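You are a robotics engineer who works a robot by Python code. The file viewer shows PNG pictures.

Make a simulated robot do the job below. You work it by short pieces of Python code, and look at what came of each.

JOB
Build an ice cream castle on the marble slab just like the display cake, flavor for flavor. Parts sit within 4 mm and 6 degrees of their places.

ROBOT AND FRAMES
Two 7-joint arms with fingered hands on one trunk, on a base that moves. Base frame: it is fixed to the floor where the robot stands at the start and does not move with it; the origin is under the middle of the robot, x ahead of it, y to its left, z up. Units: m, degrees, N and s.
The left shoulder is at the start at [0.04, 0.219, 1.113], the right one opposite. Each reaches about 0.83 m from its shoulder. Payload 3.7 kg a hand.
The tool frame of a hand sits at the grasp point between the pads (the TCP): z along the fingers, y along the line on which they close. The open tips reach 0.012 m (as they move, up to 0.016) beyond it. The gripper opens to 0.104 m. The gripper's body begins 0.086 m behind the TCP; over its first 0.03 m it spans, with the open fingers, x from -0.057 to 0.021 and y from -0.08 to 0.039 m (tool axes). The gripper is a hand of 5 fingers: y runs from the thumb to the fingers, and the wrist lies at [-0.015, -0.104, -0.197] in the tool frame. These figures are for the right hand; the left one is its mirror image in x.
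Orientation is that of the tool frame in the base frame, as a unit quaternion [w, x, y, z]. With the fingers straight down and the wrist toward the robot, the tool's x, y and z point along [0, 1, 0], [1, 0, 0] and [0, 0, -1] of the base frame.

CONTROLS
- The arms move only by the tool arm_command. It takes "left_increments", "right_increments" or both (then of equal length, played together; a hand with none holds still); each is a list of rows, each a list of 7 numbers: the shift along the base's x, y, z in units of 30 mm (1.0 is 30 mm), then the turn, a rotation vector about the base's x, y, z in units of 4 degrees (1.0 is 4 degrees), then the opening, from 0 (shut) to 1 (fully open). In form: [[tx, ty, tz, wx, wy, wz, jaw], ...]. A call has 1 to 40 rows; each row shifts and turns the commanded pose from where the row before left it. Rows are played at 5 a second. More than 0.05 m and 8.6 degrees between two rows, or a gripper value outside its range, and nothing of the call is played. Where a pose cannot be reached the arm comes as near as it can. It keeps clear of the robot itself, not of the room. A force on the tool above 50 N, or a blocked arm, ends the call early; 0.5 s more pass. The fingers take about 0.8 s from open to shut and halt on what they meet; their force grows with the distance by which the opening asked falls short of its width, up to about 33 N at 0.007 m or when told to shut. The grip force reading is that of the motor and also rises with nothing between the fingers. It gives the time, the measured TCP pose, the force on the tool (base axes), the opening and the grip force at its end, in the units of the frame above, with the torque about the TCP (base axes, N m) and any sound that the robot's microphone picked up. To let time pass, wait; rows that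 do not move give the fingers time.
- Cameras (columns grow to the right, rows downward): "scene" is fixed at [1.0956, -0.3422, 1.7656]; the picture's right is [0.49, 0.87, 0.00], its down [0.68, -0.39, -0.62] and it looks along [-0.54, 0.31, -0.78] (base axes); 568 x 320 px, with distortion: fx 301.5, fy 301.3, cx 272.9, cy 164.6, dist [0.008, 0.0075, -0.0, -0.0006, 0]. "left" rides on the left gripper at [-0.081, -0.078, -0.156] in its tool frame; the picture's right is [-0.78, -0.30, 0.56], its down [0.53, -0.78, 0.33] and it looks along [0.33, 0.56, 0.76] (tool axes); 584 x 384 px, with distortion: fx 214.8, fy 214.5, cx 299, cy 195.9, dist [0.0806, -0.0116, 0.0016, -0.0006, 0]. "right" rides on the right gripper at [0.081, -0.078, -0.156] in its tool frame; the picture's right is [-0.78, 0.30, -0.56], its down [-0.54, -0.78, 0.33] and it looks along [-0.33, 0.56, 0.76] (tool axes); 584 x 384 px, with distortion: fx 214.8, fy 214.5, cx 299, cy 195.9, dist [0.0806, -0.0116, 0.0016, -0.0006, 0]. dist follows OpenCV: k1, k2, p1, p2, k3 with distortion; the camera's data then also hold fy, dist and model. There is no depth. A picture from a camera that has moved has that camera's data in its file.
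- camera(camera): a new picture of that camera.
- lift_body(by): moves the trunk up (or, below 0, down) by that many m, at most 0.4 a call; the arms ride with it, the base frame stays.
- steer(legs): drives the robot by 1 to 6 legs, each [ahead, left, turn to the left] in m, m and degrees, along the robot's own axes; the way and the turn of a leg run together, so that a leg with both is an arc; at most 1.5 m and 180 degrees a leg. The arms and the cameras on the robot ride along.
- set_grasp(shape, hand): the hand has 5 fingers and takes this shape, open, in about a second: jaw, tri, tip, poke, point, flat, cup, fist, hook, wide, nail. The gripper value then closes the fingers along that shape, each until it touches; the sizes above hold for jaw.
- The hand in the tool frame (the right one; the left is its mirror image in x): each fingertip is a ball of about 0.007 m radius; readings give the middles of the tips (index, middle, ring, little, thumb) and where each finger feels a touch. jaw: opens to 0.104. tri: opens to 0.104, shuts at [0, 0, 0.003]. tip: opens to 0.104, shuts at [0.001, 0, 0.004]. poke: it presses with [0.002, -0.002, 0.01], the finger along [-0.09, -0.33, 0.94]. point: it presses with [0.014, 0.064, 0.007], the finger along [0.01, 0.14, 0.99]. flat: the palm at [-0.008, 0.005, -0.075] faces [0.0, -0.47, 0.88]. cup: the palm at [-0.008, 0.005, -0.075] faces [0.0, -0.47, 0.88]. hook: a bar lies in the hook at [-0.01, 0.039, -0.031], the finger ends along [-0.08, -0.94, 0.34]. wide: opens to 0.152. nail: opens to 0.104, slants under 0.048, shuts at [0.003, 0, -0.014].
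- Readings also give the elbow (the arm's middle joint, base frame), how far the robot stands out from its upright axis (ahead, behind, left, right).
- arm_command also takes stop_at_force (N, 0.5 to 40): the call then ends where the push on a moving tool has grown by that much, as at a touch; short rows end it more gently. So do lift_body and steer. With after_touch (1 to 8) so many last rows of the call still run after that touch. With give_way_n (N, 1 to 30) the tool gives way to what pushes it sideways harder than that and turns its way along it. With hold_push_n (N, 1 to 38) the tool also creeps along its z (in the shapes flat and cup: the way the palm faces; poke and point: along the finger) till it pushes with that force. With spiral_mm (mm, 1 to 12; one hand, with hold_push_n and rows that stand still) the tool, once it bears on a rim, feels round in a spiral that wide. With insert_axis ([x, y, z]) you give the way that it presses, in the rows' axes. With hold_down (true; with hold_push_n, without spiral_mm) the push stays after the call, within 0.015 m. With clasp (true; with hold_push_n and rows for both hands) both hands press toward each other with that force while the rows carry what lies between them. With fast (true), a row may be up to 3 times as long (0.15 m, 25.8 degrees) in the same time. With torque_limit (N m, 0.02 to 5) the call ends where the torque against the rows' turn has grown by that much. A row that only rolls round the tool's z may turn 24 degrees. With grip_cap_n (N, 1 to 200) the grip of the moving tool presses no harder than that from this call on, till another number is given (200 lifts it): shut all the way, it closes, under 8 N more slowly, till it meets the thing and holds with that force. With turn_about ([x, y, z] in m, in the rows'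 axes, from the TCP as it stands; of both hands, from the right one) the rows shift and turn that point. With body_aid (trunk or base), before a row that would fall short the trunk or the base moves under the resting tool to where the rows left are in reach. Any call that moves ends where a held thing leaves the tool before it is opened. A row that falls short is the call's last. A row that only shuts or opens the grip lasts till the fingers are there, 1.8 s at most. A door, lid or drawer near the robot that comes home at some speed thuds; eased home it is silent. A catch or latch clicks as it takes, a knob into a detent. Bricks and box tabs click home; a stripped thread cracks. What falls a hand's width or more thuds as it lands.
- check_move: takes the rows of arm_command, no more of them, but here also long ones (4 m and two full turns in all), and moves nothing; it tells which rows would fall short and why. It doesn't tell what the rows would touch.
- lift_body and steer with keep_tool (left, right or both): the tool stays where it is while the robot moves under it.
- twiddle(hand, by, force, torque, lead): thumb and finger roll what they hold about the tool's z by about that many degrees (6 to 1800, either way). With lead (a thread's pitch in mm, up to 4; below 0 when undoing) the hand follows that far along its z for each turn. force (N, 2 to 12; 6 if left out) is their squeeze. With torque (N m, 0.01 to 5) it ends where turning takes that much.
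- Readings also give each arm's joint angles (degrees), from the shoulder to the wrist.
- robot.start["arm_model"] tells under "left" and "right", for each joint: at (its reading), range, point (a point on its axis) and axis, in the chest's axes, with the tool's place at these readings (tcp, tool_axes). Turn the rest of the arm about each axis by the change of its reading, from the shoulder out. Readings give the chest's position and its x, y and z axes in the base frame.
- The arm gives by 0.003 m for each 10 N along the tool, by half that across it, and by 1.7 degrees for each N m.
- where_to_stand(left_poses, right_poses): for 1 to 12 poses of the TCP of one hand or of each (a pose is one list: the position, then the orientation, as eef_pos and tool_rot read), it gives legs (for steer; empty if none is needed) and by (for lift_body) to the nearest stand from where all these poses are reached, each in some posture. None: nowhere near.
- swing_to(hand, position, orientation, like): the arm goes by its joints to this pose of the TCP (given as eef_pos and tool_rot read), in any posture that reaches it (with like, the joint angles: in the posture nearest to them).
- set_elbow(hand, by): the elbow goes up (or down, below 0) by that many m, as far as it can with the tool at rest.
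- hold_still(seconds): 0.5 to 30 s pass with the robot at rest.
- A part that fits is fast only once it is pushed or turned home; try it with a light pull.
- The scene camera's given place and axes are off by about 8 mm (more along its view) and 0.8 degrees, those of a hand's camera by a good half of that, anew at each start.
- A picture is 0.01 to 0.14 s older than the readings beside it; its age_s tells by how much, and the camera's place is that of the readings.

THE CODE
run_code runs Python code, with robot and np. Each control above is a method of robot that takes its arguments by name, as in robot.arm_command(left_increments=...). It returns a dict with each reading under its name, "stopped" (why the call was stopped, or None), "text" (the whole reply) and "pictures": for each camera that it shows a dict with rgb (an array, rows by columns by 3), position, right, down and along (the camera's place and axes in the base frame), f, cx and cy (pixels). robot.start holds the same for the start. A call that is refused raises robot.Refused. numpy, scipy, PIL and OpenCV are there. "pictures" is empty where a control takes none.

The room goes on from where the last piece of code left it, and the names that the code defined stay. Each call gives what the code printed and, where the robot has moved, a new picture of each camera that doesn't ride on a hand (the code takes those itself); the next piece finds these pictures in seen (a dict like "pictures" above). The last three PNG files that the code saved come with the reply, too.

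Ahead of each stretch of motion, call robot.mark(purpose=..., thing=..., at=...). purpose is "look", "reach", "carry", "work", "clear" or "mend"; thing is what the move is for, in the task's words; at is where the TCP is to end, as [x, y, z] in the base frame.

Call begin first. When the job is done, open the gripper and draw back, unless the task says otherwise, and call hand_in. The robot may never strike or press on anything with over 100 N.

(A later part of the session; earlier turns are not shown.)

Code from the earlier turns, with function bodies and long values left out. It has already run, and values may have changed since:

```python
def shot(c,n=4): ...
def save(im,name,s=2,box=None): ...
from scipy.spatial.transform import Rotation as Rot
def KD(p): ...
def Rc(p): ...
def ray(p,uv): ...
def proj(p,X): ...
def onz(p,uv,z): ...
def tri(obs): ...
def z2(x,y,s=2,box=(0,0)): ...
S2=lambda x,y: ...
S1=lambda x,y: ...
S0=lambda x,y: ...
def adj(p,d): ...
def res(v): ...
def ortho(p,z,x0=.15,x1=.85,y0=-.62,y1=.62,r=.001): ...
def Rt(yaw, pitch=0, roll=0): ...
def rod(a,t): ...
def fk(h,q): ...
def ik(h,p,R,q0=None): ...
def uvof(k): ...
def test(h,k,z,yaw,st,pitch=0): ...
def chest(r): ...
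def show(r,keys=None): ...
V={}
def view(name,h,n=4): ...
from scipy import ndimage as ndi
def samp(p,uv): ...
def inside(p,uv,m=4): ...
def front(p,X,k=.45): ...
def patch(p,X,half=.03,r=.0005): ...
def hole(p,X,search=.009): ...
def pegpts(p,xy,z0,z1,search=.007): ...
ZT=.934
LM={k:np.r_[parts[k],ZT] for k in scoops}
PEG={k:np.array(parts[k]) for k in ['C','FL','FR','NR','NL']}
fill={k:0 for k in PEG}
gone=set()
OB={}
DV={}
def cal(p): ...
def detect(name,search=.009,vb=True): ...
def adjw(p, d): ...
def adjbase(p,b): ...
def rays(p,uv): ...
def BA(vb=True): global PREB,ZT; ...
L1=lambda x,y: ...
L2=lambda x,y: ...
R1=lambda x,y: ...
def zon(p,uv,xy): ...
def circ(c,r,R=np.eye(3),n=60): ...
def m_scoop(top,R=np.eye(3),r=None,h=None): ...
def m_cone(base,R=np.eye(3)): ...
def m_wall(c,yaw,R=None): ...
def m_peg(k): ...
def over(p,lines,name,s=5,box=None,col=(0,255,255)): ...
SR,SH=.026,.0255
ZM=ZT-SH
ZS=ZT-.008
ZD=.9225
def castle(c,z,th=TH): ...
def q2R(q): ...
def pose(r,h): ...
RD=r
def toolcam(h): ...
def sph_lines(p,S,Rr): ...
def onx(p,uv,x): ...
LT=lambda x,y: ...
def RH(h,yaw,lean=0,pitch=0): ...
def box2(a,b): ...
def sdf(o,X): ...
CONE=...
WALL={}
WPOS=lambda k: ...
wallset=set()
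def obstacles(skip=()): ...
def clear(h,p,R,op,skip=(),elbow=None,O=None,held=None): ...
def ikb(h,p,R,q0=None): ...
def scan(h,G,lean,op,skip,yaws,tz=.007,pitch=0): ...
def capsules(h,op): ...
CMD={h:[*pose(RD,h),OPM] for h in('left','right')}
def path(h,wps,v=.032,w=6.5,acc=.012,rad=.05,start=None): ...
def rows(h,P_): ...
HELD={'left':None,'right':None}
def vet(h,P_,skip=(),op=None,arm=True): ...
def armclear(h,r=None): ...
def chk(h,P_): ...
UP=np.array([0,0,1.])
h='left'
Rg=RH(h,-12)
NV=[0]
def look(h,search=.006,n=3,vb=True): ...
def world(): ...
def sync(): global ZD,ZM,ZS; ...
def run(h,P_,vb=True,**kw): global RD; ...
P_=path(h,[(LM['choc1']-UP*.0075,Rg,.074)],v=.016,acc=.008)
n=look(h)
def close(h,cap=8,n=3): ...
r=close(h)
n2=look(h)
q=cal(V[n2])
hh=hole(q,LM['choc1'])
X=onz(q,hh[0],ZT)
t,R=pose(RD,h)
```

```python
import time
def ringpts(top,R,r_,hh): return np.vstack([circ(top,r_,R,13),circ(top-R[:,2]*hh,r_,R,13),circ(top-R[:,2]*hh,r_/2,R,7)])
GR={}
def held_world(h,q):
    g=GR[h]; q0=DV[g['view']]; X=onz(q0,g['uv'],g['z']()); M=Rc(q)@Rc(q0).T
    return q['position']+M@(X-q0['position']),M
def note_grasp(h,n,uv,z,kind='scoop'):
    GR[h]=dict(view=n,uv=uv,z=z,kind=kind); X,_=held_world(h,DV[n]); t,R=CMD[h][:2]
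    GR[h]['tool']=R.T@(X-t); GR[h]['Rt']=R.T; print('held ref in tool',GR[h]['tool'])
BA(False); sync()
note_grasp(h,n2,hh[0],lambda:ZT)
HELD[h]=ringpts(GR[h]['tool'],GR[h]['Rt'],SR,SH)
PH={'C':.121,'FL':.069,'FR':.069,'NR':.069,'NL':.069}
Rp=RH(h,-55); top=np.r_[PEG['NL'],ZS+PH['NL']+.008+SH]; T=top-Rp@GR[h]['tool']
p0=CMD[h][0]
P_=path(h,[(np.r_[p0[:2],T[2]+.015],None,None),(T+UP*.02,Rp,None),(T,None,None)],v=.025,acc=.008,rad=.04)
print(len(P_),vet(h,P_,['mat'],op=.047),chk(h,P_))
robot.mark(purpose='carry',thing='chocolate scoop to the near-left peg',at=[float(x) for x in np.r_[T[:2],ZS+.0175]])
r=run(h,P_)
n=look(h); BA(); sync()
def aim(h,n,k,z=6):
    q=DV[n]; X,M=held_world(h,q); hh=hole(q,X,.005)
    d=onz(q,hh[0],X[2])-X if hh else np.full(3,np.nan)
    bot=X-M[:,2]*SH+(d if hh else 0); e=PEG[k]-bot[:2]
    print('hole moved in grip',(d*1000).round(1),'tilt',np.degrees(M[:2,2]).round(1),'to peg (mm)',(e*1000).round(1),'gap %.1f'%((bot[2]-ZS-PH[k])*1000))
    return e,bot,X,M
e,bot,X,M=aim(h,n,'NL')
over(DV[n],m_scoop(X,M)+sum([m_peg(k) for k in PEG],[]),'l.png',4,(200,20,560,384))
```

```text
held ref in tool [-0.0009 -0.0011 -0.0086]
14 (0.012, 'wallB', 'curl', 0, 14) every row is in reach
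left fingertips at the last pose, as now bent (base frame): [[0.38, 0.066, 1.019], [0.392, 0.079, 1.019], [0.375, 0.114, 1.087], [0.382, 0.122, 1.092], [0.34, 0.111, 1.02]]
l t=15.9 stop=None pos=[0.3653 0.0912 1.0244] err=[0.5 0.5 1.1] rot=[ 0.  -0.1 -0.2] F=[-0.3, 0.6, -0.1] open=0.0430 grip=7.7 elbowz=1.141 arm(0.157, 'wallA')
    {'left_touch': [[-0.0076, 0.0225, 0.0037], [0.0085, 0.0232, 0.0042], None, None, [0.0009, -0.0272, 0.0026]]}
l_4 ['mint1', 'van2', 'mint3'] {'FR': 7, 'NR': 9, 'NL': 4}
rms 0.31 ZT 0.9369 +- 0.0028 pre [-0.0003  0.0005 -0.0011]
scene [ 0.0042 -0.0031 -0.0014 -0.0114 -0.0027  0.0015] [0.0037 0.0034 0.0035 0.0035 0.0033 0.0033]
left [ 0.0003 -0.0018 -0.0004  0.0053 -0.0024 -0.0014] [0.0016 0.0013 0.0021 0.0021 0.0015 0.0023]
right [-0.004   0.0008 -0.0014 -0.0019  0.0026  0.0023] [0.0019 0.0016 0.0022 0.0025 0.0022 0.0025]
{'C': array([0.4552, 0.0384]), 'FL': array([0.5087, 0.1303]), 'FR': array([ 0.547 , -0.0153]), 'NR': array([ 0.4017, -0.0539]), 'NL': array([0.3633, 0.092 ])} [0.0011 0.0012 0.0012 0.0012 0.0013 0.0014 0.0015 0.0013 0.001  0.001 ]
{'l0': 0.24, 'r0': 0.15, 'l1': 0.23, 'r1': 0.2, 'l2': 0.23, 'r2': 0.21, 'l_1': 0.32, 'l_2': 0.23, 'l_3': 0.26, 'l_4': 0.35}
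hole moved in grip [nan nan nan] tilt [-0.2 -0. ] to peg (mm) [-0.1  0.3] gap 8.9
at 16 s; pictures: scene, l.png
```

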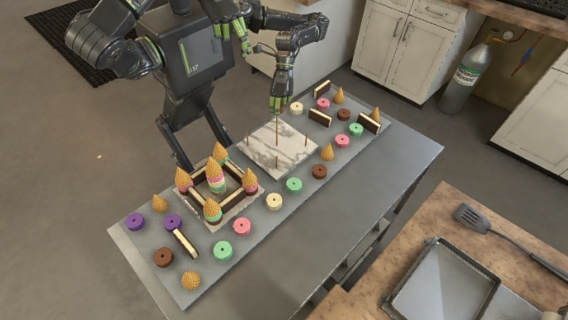

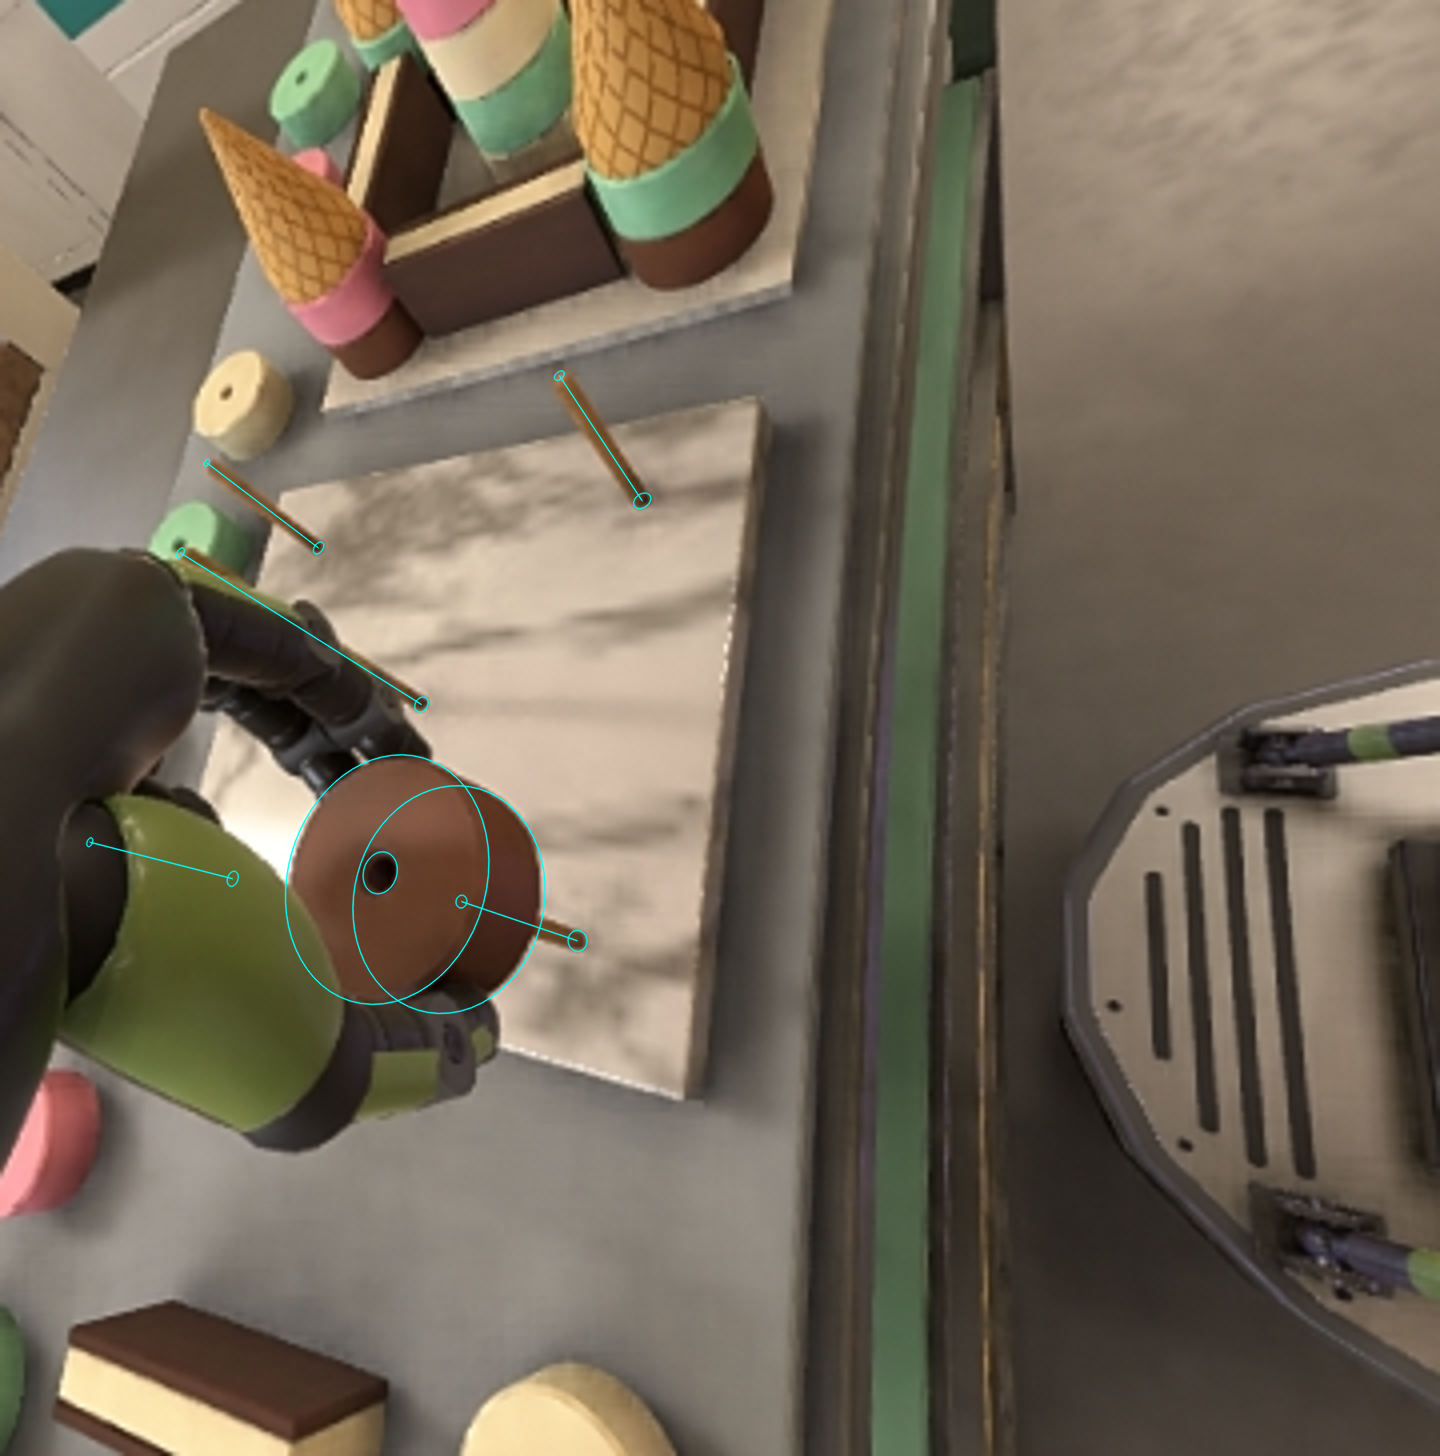

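```python
def hole(p,X,search=.009,strict=True):
    if not front(p,X) or not inside(p,proj(p,X),8): return None
    I,A,B=patch(p,X,.022,.0005); g=I.mean(-1)
    sc_=ndi.gaussian_filter(g,4)/ndi.gaussian_filter(g,12); sc_[np.hypot(A,B)>search]=9
    i=np.unravel_index(sc_.argmin(),g.shape); c=np.array([A[i],B[i]])
    for _ in range(4):
        rr=np.hypot(A-c[0],B-c[1]); ring=(rr>.007)&(rr<.012)
        Mx=np.c_[np.ones(ring.sum()),A[ring],B[ring]]; co=np.linalg.lstsq(Mx,g[ring],rcond=None)[0]; bgm=co[0]+co[1]*A+co[2]*B
        gn=g/np.maximum(bgm,1); lo=np.percentile(gn[rr<.003],50)
        if lo>.85: return None
        w=np.clip((1-gn)/(1-lo),0,1); w=np.clip((w-.2)/.5,0,1)*(rr<.007)
        c=np.array([(w*A).sum(),(w*B).sum()])/w.sum()
    if gn[ring].std()>(.07 if strict else .15) or (strict and I[ring].mean(0).max()<60): return None
    return proj(p,[X[0]+c[0],X[1]+c[1],X[2]])[0],2*np.sqrt(w.sum()*.0005**2/np.pi)
def aim(h,n,k):
    q=DV[n]; X,M=held_world(h,q); hh=hole(q,X,.005,False)
    d=onz(q,hh[0],X[2])-X if hh else np.full(3,np.nan)
    bot=X-M[:,2]*SH+(d if hh else 0); e=PEG[k]-bot[:2]
    print('hole moved in grip',(d*1000).round(1),'tilt',np.degrees(M[:2,2]).round(1),'to peg (mm)',(e*1000).round(1),'gap %.1f'%((bot[2]-ZS-PH[k])*1000))
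    return e,bot,X,M
e,bot,X,M=aim(h,n,'NL')
def descend_rows(h,e,drop,gap,extra=.002):
    p,R,o=CMD[h]; out=[]; d=0; i=0
    while d<drop+extra-1e-9:
        st=.003 if (gap-.004<d<gap+.006) else (.002 if d>drop-.005 else .005)
        d=min(d+st,drop+extra); i+=1
        out.append((p+np.r_[np.array(e)*min(1,d/.004),-d],R,o))
    return out
P_=descend_rows(h,e,bot[2]-ZS,bot[2]-ZS-PH['NL']); print(len(P_))
r=run(h,P_,stop_at_force=3.5)
n=look(h); BA(False); sync(); e,bot,X,M=aim(h,n,'NL'); print('bottom z',bot[2],'ZS',ZS)
over(DV[n],m_scoop(X,M)+sum([m_peg(k) for k in PEG],[]),'l.png',5,(220,120,450,340))
```

```text
hole moved in grip [0.6 0.2 0. ] tilt [-0.2 -0. ] to peg (mm) [-0.7  0.1] gap 8.9
19
l t=20.5 stop=stopped in row 19 (left hand): the force on the tool changed by as much as was asked; the commanded pose now lies on the row's line, as far along as the tool got pos=[0.3634 0.0902 0.9459] err=[-1.1 -1.1  1.6] rot=[ 0.1  0.1 -0. ] F=[-0.9, 0.9, 0.8] open=0.0435 grip=7.7 elbowz=1.108 arm(0.134, 'pegNL')
    {'left_touch': [[-0.0068, 0.0223, 0.0042], [0.0095, 0.0221, 0.0037], None, None, [-0.0007, -0.029, 0.0031]], 'stopped in row 19 (left hand)': "the force on the tool changed by as much as was asked; the commanded pose now lies on the row's line, as far along as the tool got"}
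l_5 ['van2'] {'C': 7, 'FR': 9, 'NR': 9}
hole moved in grip [-0.5 -0.5  0. ] tilt [-0.1 -0.1] to peg (mm) [0.7 1.2] gap -68.9
bottom z 0.9291328233742635 ZS 0.9290235940555472
at 20 s; pictures: scene, l.png
```

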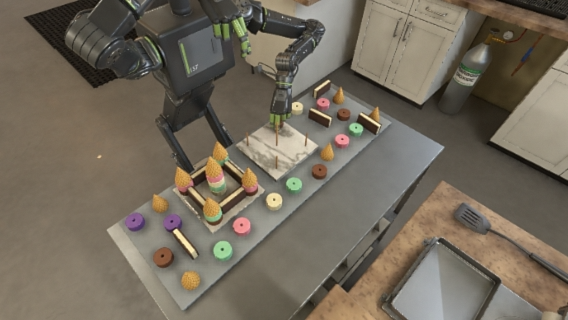

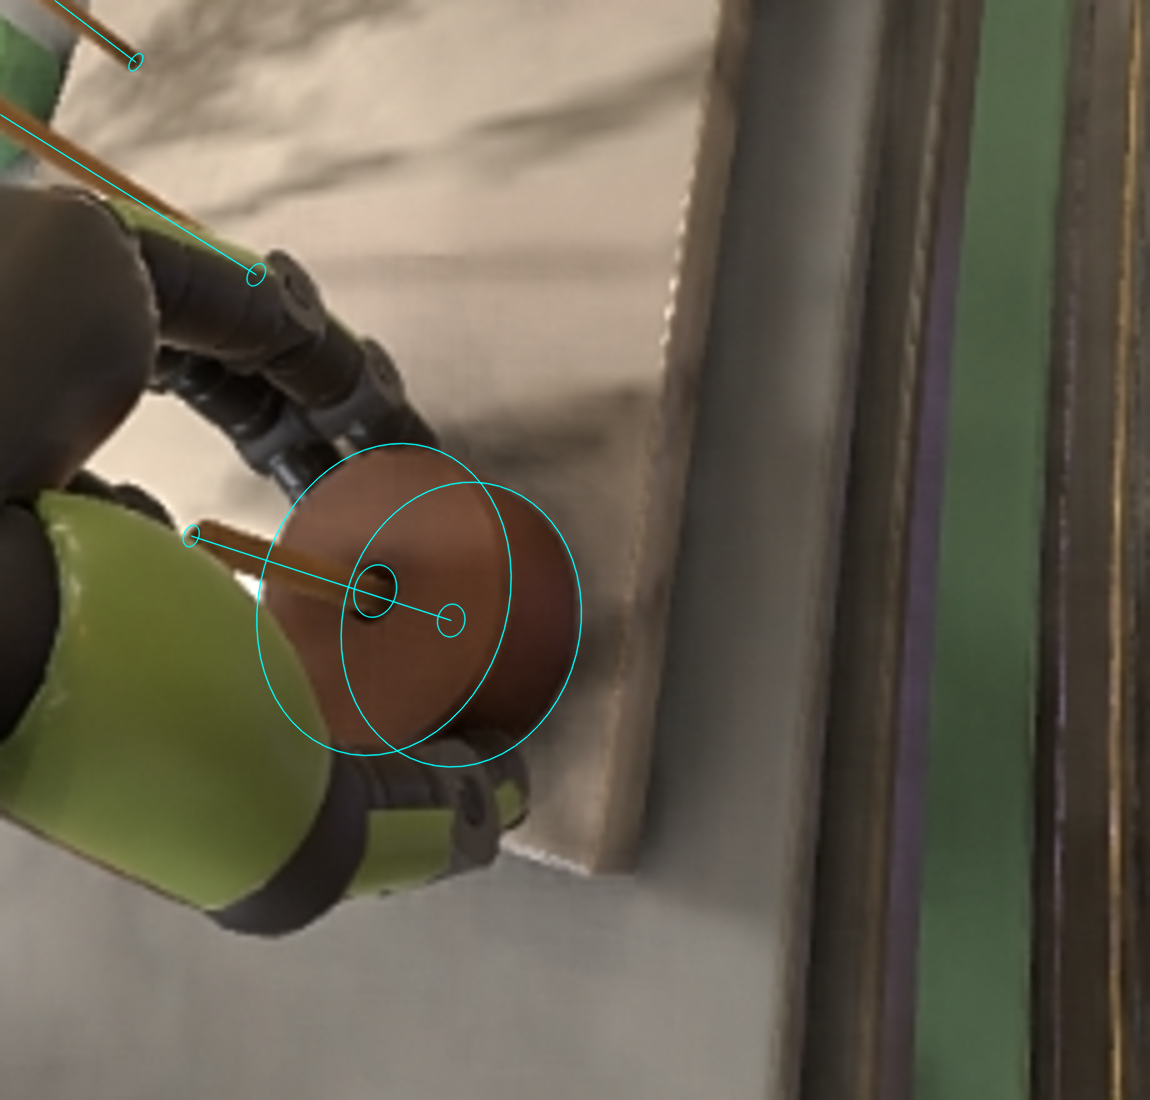

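```python
def fl(x): return [float(v) for v in x]
def release(h,thing,op,rise,skip,shift=(0,0),kind=None):
    p,R,o=CMD[h]; HELD[h]=None; tgt=p+np.r_[shift,rise]
    robot.mark(purpose='clear',thing=thing,at=fl(tgt))
    up=path(h,[(p+UP*rise*.7,None,op),(tgt,None,op)],v=.025,acc=.01,start=[p,R,op])
    P_=[(p,R,op)]+up
    print('release vet',vet(h,up,skip))
    return run(h,P_)
def reach(h,thing,G,R,op,zt,skip,go=True,above=.045,minc=.004,via=None):
    p0=CMD[h][0]; G=np.array(G); wps=[]
    if p0[2]<zt-.01: wps.append((np.r_[p0[:2]+(G-p0)[:2]*.15,zt],None,None))
    if via is not None: wps+=via
    wps+=[(np.r_[G[:2],max(zt,G[2]+above)],R,op),(G,R,op)]
    P_=path(h,wps,v=.032,acc=.008,rad=.045); c=vet(h,P_,tuple(skip)+('mat',)); ck=chk(h,P_).split('\n')[0]
    print('reach',len(P_),c,ck)
    if not go: return P_
    assert c[0]>minc and ck.startswith('every row'),'not safe'
    robot.mark(purpose='reach',thing=thing,at=fl(G)); return run(h,P_)
def scoopG(k,R): return LM[k]-UP*.0115-R[:,2]*.004
def grab_scoop(h,k):
    n=look(h); q=cal(V[n]); hh=hole(q,LM[k],.006,False); t,R=CMD[h][:2]; off=R.T@(onz(q,hh[0],ZT)-UP*.0115-t); print('mid in tool',off)
    assert abs(off[0])<.004 and abs(off[1])<.005,'off centre'
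    r=close(h,n=1); gone.add(k); n=look(h); BA(False); sync()
    hh=hole(DV[n],LM[k],.008,False); note_grasp(h,n,hh[0],lambda:ZT); HELD[h]=ringpts(GR[h]['tool'],GR[h]['Rt'],SR,SH); return n
def carry_scoop(h,k,Rp,thing,zt=None,via=None,minc=.004,go=True):
    top=np.r_[PEG[k],ZS+PH[k]+.007+SH]; T=top-Rp@GR[h]['tool']; p0=CMD[h][0]; zt=max(zt or 0,T[2]+.018)
    wps=[(np.r_[p0[:2],zt],None,None)]+(via or [])+[(np.r_[T[:2],zt],Rp,None),(T,None,None)]
    P_=path(h,wps,v=.028,acc=.008,rad=.04); c=vet(h,P_,['mat'],op=.047); ck=chk(h,P_).split('\n')[0]; print('carry',len(P_),c,ck)
    if not go: return
    assert c[0]>minc and ck.startswith('every row'),'not safe'
    robot.mark(purpose='carry',thing=thing,at=fl(T-UP*(PH[k]+.007-fill[k])))
    run(h,P_); n=look(h); BA(False); sync(); e,bot,X,M=aim(h,n,k)
    over(DV[n],m_scoop(X,M)+sum([m_peg(j) for j in PEG],[]),'aim.png',3,(180,20,584,384) if h=='left' else (0,20,404,384))
    return e,bot
fill['NL']=SH
release(h,'chocolate scoop',.068,.075,['towNL'])
Rg=RH(h,-60); reach(h,'second chocolate scoop',scoopG('choc2',Rg),Rg,.072,1.03,['choc2'])
n=grab_scoop(h,'choc2')
e,bot=carry_scoop(h,'FL',RH(h,-65),'chocolate scoop to the far-left peg')
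```

```text
release vet (0.0037, 'slab', 'tip', 0, 6)
l t=23.0 stop=None pos=[0.365  0.0908 1.0195] err=[ 1.6  0.6 -1.4] rot=[-0.1 -0.2  0.1] F=[-0.6, -0.5, 0.1] open=0.0713 grip=0.0 elbowz=1.135 arm(0.152, 'wallA')
reach 15 (0.0103, 'wallC', 'curl', 14, 15) every row is in reach
l t=26.2 stop=None pos=[0.4421 0.3598 0.9291] err=[-0.5  0.2 -0.4] rot=[ 0.1 -0.2  0.1] F=[-0.1, -0.2, -0.3] open=0.0749 grip=0.0 elbowz=1.129 arm(0.101, 'cone1')
l_6 ['van1', 'choc3', 'straw1', 'straw2'] {'FL': 6}
mid in tool [-0.0011  0.0005  0.0036]
l t=27.9 stop=None pos=[0.442  0.3599 0.9294] err=[-0.2  0.1  0.2] rot=[ 0. -0.  0.] F=[0.5, 0.0, -0.1] open=0.0446 grip=7.8 elbowz=1.129 arm(0.101, 'cone1')
    {'left_mean force': [0.08, 0.03, 0.18], 'left_touch': [[-0.0061, 0.0222, 0.0033], [0.0081, 0.0214, 0.0043], None, None, [0.0001, -0.0292, 0.002]], 'right_mean force': [-0.13, -0.03, -0.12]}
   tips [[-0.0079, 0.0262, 0.0047], [0.009, 0.0274, 0.0042], [-0.0004, -0.034, 0.0026]]
l_7 ['van1', 'choc3', 'straw1', 'straw2'] {'FL': 6}
held ref in tool [-0.0001 -0.0049 -0.0081]
carry 16 (0.012, 'wallC', 'curl', 0, 16) every row is in reach
l t=31.5 stop=None pos=[0.5103 0.1248 1.0222] err=[-0.4 -1.3 -0.6] rot=[-0.2  0.2  0.2] F=[0.1, -0.2, 0.0] open=0.0421 grip=8.1 elbowz=1.141 arm(0.13, 'wallA')
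    {'left_touch': [[-0.0072, 0.0205, 0.0041], [0.0082, 0.0204, 0.0035], None, None, [0.0001, -0.029, 0.0032]]}
l_8 ['mint2', 'straw2', 'van2', 'straw3', 'mint3'] {'C': 18, 'FL': 3, 'FR': 9, 'NR': 7}
hole moved in grip [-0.4  0.3  0. ] tilt [0.4 0.1] to peg (mm) [0.3 0.8] gap 7.6
at 32 s; pictures: scene, aim.png
```

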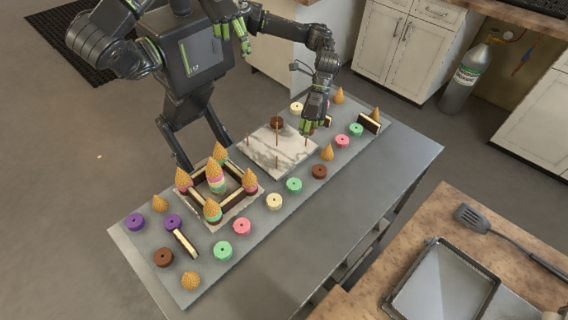

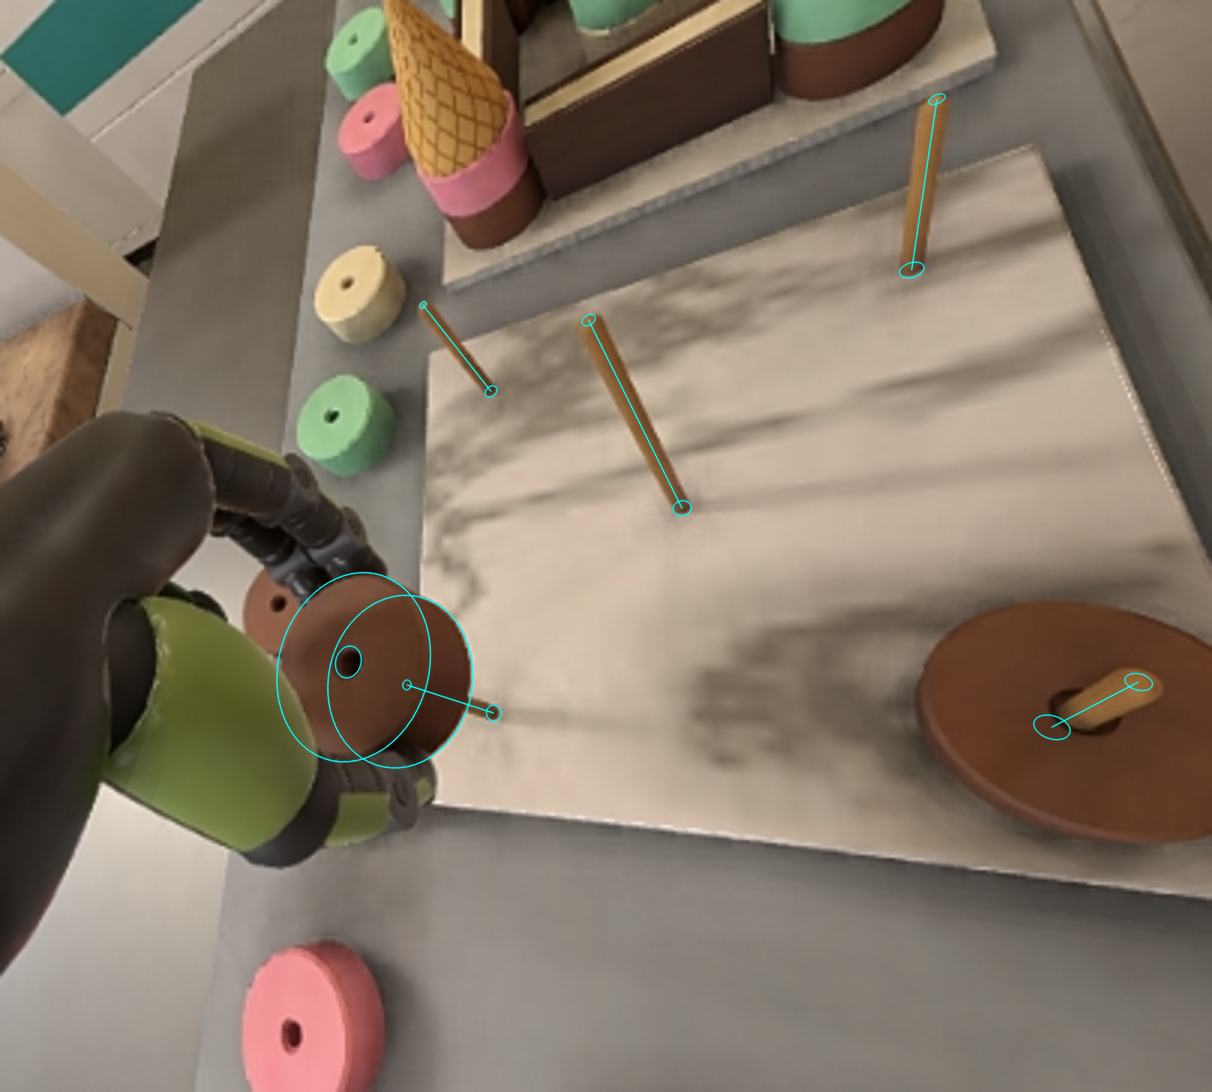

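```python
def seat(h,k,e,bot,H=None,f=3.5):
    H=H or SH; z0=CMD[h][0][2]; drop=bot[2]-ZS-fill[k]
    r=run(h,descend_rows(h,e,drop,bot[2]-ZS-PH[k],.003),stop_at_force=f)
    n=look(h); BA(False); sync(); X,M=held_world(h,DV[n]); left=X[2]-H-ZS-fill[k]
    print('went %.1f of %.1f mm; left by picture %.1f'%((z0-pose(r,h)[0][2])*1000,drop*1000,left*1000))
    over(DV[n],m_scoop(X,M)+sum([m_peg(j) for j in PEG],[]),'seat.png',4,(220,120,450,340) if h=='left' else (150,120,380,340))
    assert abs(left)<.003,'not seated'
    fill[k]+=SH
_run=run
def run(h,P_,**kw):
    global RD
    L=np.linalg.norm(P_[-1][0]-CMD[h][0])+np.linalg.norm(Rot.from_matrix(P_[-1][1]@CMD[h][1].T).as_rotvec())*.2
    r=robot.arm_command(**{h+'_increments':rows(h,P_)},**kw); RD=r; p,R=pose(r,h); tp,tR,to=P_[-1]
    e=(p-tp)*1000; er=np.degrees(Rot.from_matrix(R@tR.T).as_rotvec())
    g=1 if r['stopped'] else (.7 if L>.1 else .4)
    CMD[h]=[tp+g*e/1000,Rot.from_rotvec(g*er,degrees=True).as_matrix()@tR,to]
    print('%s t=%.1f stop=%s(%d rows) pos=%s err=%s rot=%s F=%s open=%.4f grip=%.1f elbowz=%.3f arm%s'%(h[0],r['time_s'],(r['stopped'] or '')[:75],len(P_),p,e.round(1),er.round(1),r[h+'_force'],r[h+'_opening'],r[h+'_finger_force'],r[h+'_elbow'][2],armclear(h)))
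    ex=[k for k in r if k not in robot.start and k not in('pictures','text') and 'allow a turn' not in k and 'mean force' not in k and not k.startswith('stopped')]
    if ex: print('   ',{k:r[k] for k in ex})
    return r
seat(h,'FL',e,bot)
release(h,'chocolate scoop',.07,.075,['towFL'])
Rg=RH(h,-35); reach(h,'strawberry scoop',scoopG('straw2',Rg),Rg,.072,1.02,['straw2'])
n=grab_scoop(h,'straw2')
e,bot=carry_scoop(h,'FL',RH(h,-50),'strawberry scoop onto the far-left tower')
```

```text
l t=36.1 stop=stopped in row 19 (left hand): the force on the tool changed by as much as (19 rows) pos=[0.5129 0.1268 0.9475] err=[2.2 0.9 4.8] rot=[-0.  0.  0.] F=[-0.7, 1.8, 2.2] open=0.0423 grip=8.1 elbowz=1.106 arm(0.1, 'wallA')
    {'left_touch': [[-0.0076, 0.0204, 0.0039], [0.0093, 0.0203, 0.0036], None, None, [0.0005, -0.0307, 0.0034]]}
l_9 ['mint2', 'van2', 'straw3'] {'C': 17, 'FR': 6, 'NR': 3}
went 74.8 of 76.6 mm; left by picture 0.2
release vet (0.0048, 'pegFL', 'thumb', 0, 6)
l t=38.7 stop=(7 rows) pos=[0.5098 0.1277 1.02  ] err=[-3.1  0.9 -2.5] rot=[ 0. -0. -0.] F=[1.6, -0.4, 0.3] open=0.0746 grip=0.0 elbowz=1.136 arm(0.127, 'wallA')
reach 11 (0.0195, 'cone3', 'tip', 4, 11) every row is in reach
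l t=41.1 stop=(11 rows) pos=[0.5538 0.2611 0.929 ] err=[-0.9 -1.  -0.7] rot=[ 0.5  0.1 -0.3] F=[-0.6, -1.2, -0.5] open=0.0740 grip=0.1 elbowz=1.112 arm(0.097, 'cone1')
l_10 ['choc3', 'mint1'] {}
mid in tool [ 0.0007 -0.0001  0.0035]
l t=43.2 stop=(1 rows) pos=[0.5539 0.2609 0.9293] err=[-0.2 -0.5  0.1] rot=[ 0.1 -0.1 -0.1] F=[0.6, 0.8, 0.4] open=0.0429 grip=8.3 elbowz=1.112 arm(0.097, 'cone1')
    {'left_touch': [[-0.0066, 0.022, 0.004], [0.0086, 0.0226, 0.0037], None, None, [-0.0004, -0.0282, 0.0038]]}
   tips [[-0.0098, 0.0272, 0.0043], [0.0089, 0.0268, 0.0037], [0.0007, -0.033, 0.0026]]
l_11 ['choc3', 'mint1'] {}
held ref in tool [ 0.0004 -0.0033 -0.0081]
carry 12 (0.012, 'pegFL', 'held', 11, 12) every row is in reach
l t=46.0 stop=(12 rows) pos=[0.5092 0.1273 1.0227] err=[-0.5  0.  -0.1] rot=[-0.1  0.1  0.1] F=[-0.1, -0.1, 0.4] open=0.0433 grip=8.3 elbowz=1.137 arm(0.128, 'wallA')
    {'left_touch': [[-0.0067, 0.0213, 0.0037], [0.0091, 0.022, 0.0037], None, None, [-0.0001, -0.0266, 0.0034]]}
l_12 ['mint2', 'van2', 'straw3'] {'C': 18, 'FR': 9, 'NR': 5}
hole moved in grip [0.3 0.1 0. ] tilt [0.1 0.5] to peg (mm) [-0.7  0.5] gap 6.4
at 46 s; pictures: scene, seat.png, aim.png
```

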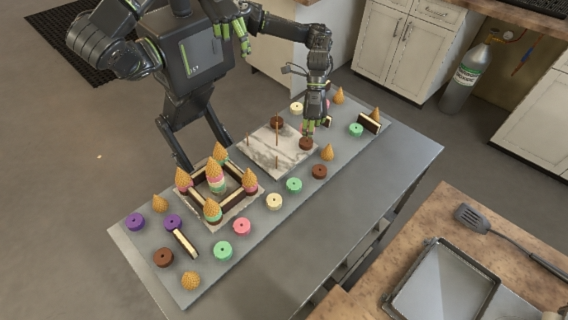

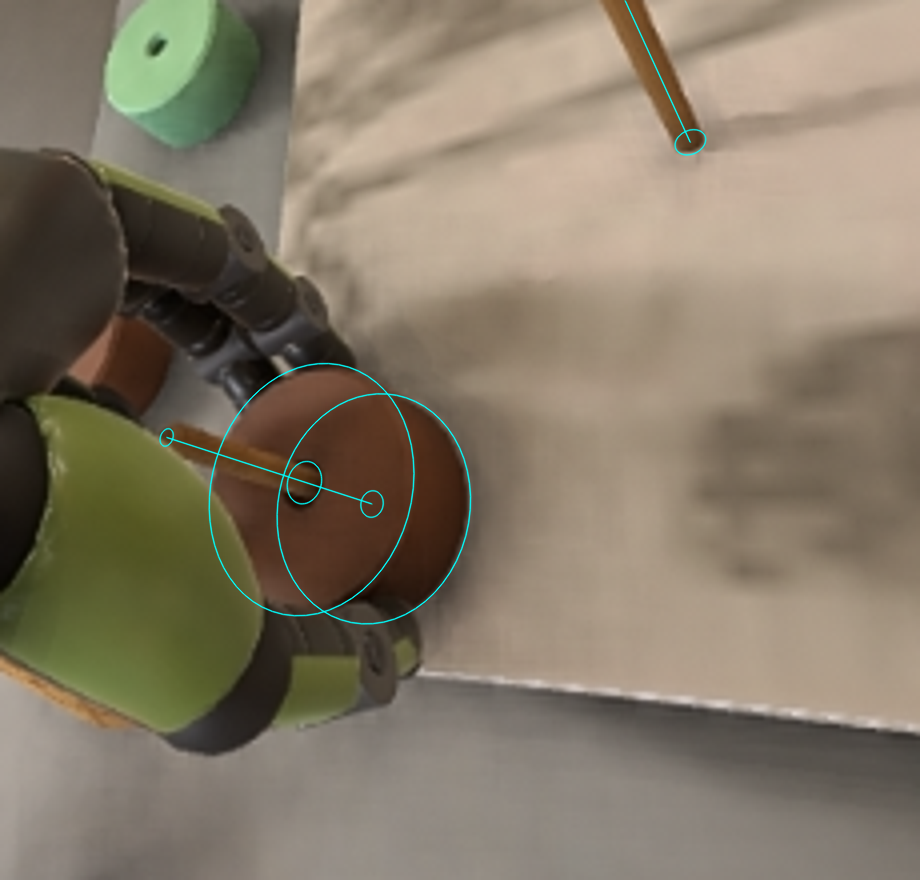

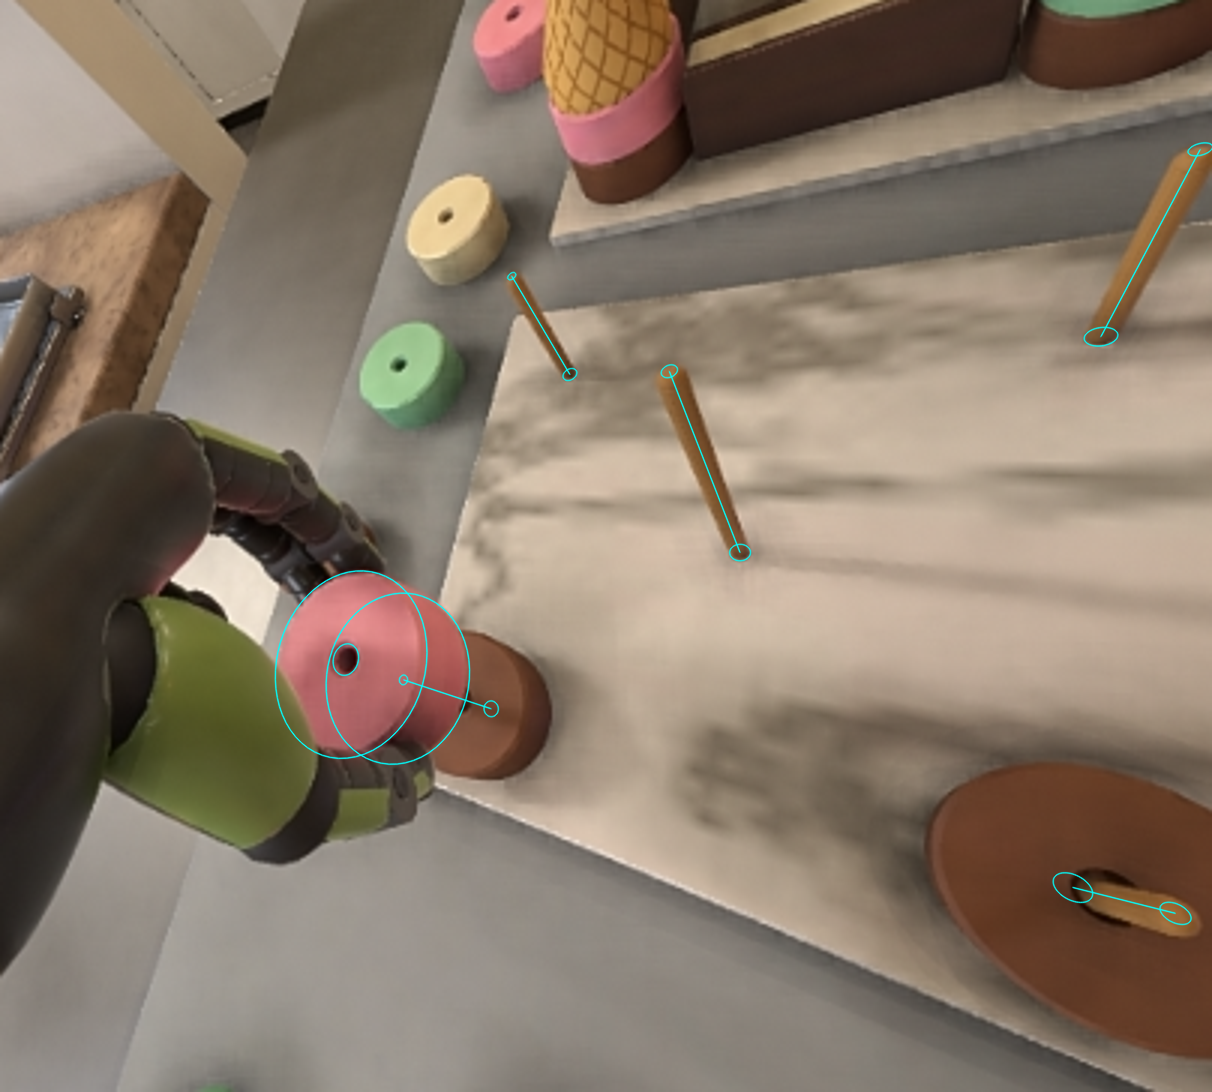

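```python
seat(h,'FL',e,bot)
scan('left',LM['mint1']-[0,0,.0115],20,.072,['mint1'],range(-75,31,15),tz=.004)
scan('left',LM['mint1']-[0,0,.0115],0,.072,['mint1'],range(-75,31,15),tz=.004)
scan('left',LM['mint2']-[0,0,.0115],20,.072,['mint2'],range(-90,16,15),tz=.004)
scan('left',LM['mint2']-[0,0,.0115],0,.072,['mint2'],range(-90,16,15),tz=.004)
scan('left',LM['van2']-[0,0,.0115],0,.072,['van2'],range(-90,16,15),tz=.004)
scan('left',LM['choc3']-[0,0,.0115],0,.072,['choc3'],range(-90,16,15),tz=.004)
sv=dict(fill); fill['NL']=2*SH; wallset.add('L'); gone.add('wallB')
scan('left',LM['van1']-[0,0,.0115],20,.072,['van1'],range(-90,16,15),tz=.004)
scan('left',np.r_[PEG['C'],ZS+.014],20,.068,[],range(-105,16,15),tz=.004)
scan('left',np.r_[PEG['C'],ZS+.014+SH],20,.068,[],range(-105,16,15),tz=.004)
fill.update(sv); wallset.clear(); gone.discard('wallB')
```

```text
l t=49.2 stop=stopped in row 13 (left hand): the force on the tool changed by as much as (13 rows) pos=[0.5082 0.1284 0.9724] err=[-0.5  0.6  2.6] rot=[-0.  0.  0.] F=[0.9, -1.0, 1.5] open=0.0433 grip=8.3 elbowz=1.117 arm(0.111, 'wallA')
    {'left_touch': [[-0.0068, 0.0229, 0.0038], [0.0076, 0.0233, 0.0037], None, None, [0.0008, -0.0273, 0.0029]]}
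l_13 ['mint2', 'van2'] {'C': 18, 'FR': 9, 'NR': 2}
went 50.3 of 49.9 mm; left by picture 0.8
left ['mint1'] -75: -6mm wallC/thumb m5! | -60: -3mm wallC/thumb m5! | -45: 1mm wallC/curl m34 | -30: -7mm wallC/curl m47 | -15: -14mm wallC/curl m56 | 0: -14mm wallC/curl m62 | 15: -12mm wallC/curl m55 | 30: -14mm wallC/curl m49
left ['mint1'] -75: -4mm wallC/thumb m33 | -60: 0mm wallC/thumb m43 | -45: 8mm wallC/thumb m51 | -30: 13mm wallC/curl m57 | -15: 7mm wallC/curl m58 | 0: 5mm wallC/curl m47 | 15: 2mm wallC/curl m42 | 30: -1mm wallC/curl m31
left ['mint2'] -90: 8mm van2/fing m5! | -75: 11mm van2/fing m5! | -60: 17mm van2/tip m18 | -45: 26mm van2/tip m30 | -30: 32mm choc3/curl m36 | -15: 26mm choc3/curl m37 | 0: 14mm choc3/curl m36 | 15: 10mm choc3/curl m33
left ['mint2'] -90: 7mm van2/fing m16 | -75: 7mm van2/fing m26 | -60: 13mm van2/fing m31 | -45: 24mm van2/fing m33 | -30: 36mm van2/fing m32 | -15: 34mm pegC/arm m30 | 0: 32mm dcFL/cam m26 | 15: 32mm choc3/curl m21
left ['van2'] -90: 13mm mint2/tip m2! | -75: 16mm mint2/tip m3 | -60: 24mm mint2/tip m14 | -45: 29mm dcFL/cam m16 | -30: 23mm dcFL/cam m15 | -15: 21mm dFL/thumb m13 | 0: 13mm dcFL/wrist m8 | 15: 2mm dcFL/wrist m0
left ['choc3'] -90: 20mm cone3/tip m14 | -75: 14mm cone3/tip m35 | -60: 15mm cone3/tip m41 | -45: 20mm cone3/tip m43 | -30: 29mm cone3/tip m45 | -15: 40mm cone3/tip m44 | 0: 38mm cone3/curl m41 | 15: 33mm cone3/curl m37
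left ['van1'] -90: 41mm straw1/thumb m32 | -75: 46mm towNL/fing m38 | -60: 44mm straw1/curl m31 | -45: 36mm straw1/curl m24 | -30: 27mm straw1/curl m17 | -15: 17mm straw1/curl m10 | 0: 15mm straw1/curl m4 | 15: 22mm straw1/curl m0!
left [] -105: 11mm pegC/palm m26 | -90: 11mm pegC/palm m34 | -75: 11mm pegC/palm m44 | -60: 11mm pegC/palm m45 | -45: 11mm pegC/palm m36 | -30: 1mm towFL/curl m29 | -15: -0mm towFL/curl m23 | 0: -7mm wL/curl m19 | 15: -12mm wL/curl m18
left [] -105: 13mm pegC/thumb m27 | -90: 13mm pegC/thumb m35 | -75: 13mm pegC/thumb m42 | -60: 13mm pegC/thumb m44 | -45: 13mm pegC/thumb m35 | -30: 12mm towFL/curl m28 | -15: 9mm towFL/curl m22 | 0: 12mm wL/curl m18 | 15: 12mm wL/curl m17
at 49 s; pictures: scene, seat.png
```

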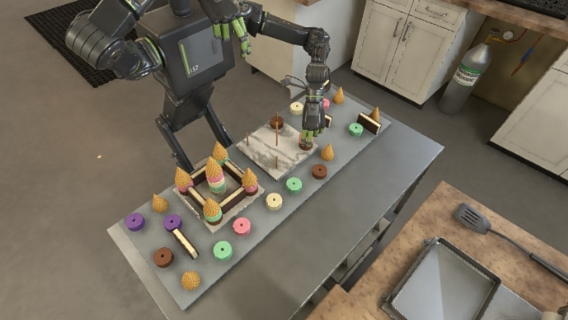

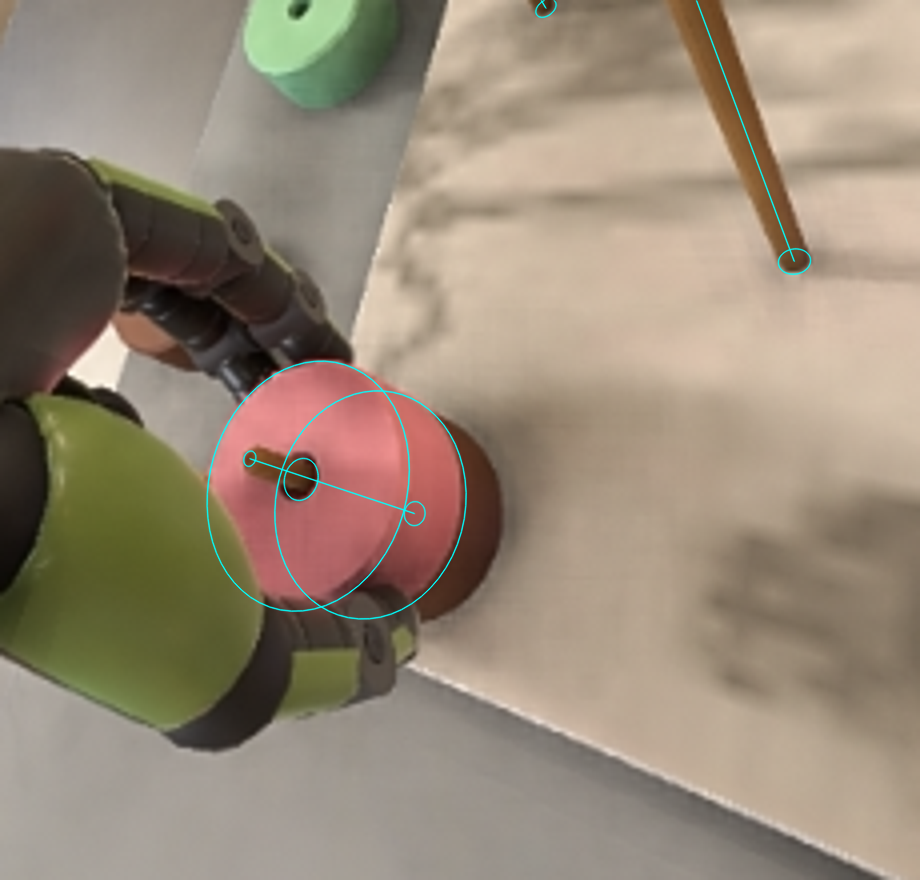

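```python
release(h,'strawberry scoop',.07,.052,['towFL'])
Rg=RH(h,-33); reach(h,'mint scoop',scoopG('mint1',Rg),Rg,.07,1.02,['mint1'])
n=grab_scoop(h,'mint1')
e,bot=carry_scoop(h,'NL',RH(h,-55),'mint scoop onto the near-left tower')
```

```text
release vet (0.0159, 'pegFL', 'curl', 0, 5)
l t=51.5 stop=(6 rows) pos=[0.5102 0.1269 1.0252] err=[ 2.  -1.5  0.8] rot=[-0.  0. -0.] F=[0.4, -0.2, 0.3] open=0.0724 grip=0.0 elbowz=1.138 arm(0.129, 'wallA')
reach 13 (0.0135, 'wallC', 'curl', 12, 13) every row is in reach
l t=54.6 stop=(13 rows) pos=[0.5317 0.3458 0.9297] err=[-1.2  0.1 -0.2] rot=[-0.1 -0.1 -0. ] F=[-0.3, -0.3, -0.1] open=0.0724 grip=0.1 elbowz=1.113 arm(0.088, 'cone1')
l_14 ['mint1'] {}
mid in tool [-0.0001  0.0025  0.0039]
l t=56.1 stop=(1 rows) pos=[0.5336 0.3472 0.9296] err=[ 1.5  1.4 -0.1] rot=[-0. -0. -0.] F=[-0.7, -0.1, 0.2] open=0.0457 grip=8.7 elbowz=1.113 arm(0.088, 'cone1')
    {'left_touch': [[-0.006, 0.0229, 0.004], [0.0082, 0.023, 0.0034], None, None, [-0.0002, -0.0266, 0.0021]]}
   tips [[-0.0086, 0.0284, 0.0037], [0.0085, 0.0274, 0.004], [0.0004, -0.0327, 0.0035]]
l_15 [] {}
held ref in tool [ 0.0005 -0.0022 -0.0077]
carry 18 (0.0122, 'pegNL', 'held', 17, 18) every row is in reach
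l t=60.0 stop=(18 rows) pos=[0.3638 0.0859 1.0239] err=[ 0.2 -3.6  0.7] rot=[-0.3 -0.1 -0.1] F=[0.6, -0.2, -0.1] open=0.0430 grip=7.6 elbowz=1.135 arm(0.15, 'wallA')
    {'left_touch': [[-0.0067, 0.0238, 0.0042], [0.0072, 0.0219, 0.0044], None, None, [0.0006, -0.0279, 0.0028]]}
l_16 ['van2', 'mint3'] {'FR': 7, 'NR': 9}
hole moved in grip [-0.3  0.3  0. ] tilt [-0.1  0.2] to peg (mm) [0.6 3.5] gap 7.8
at 60 s; pictures: scene, aim.png
```

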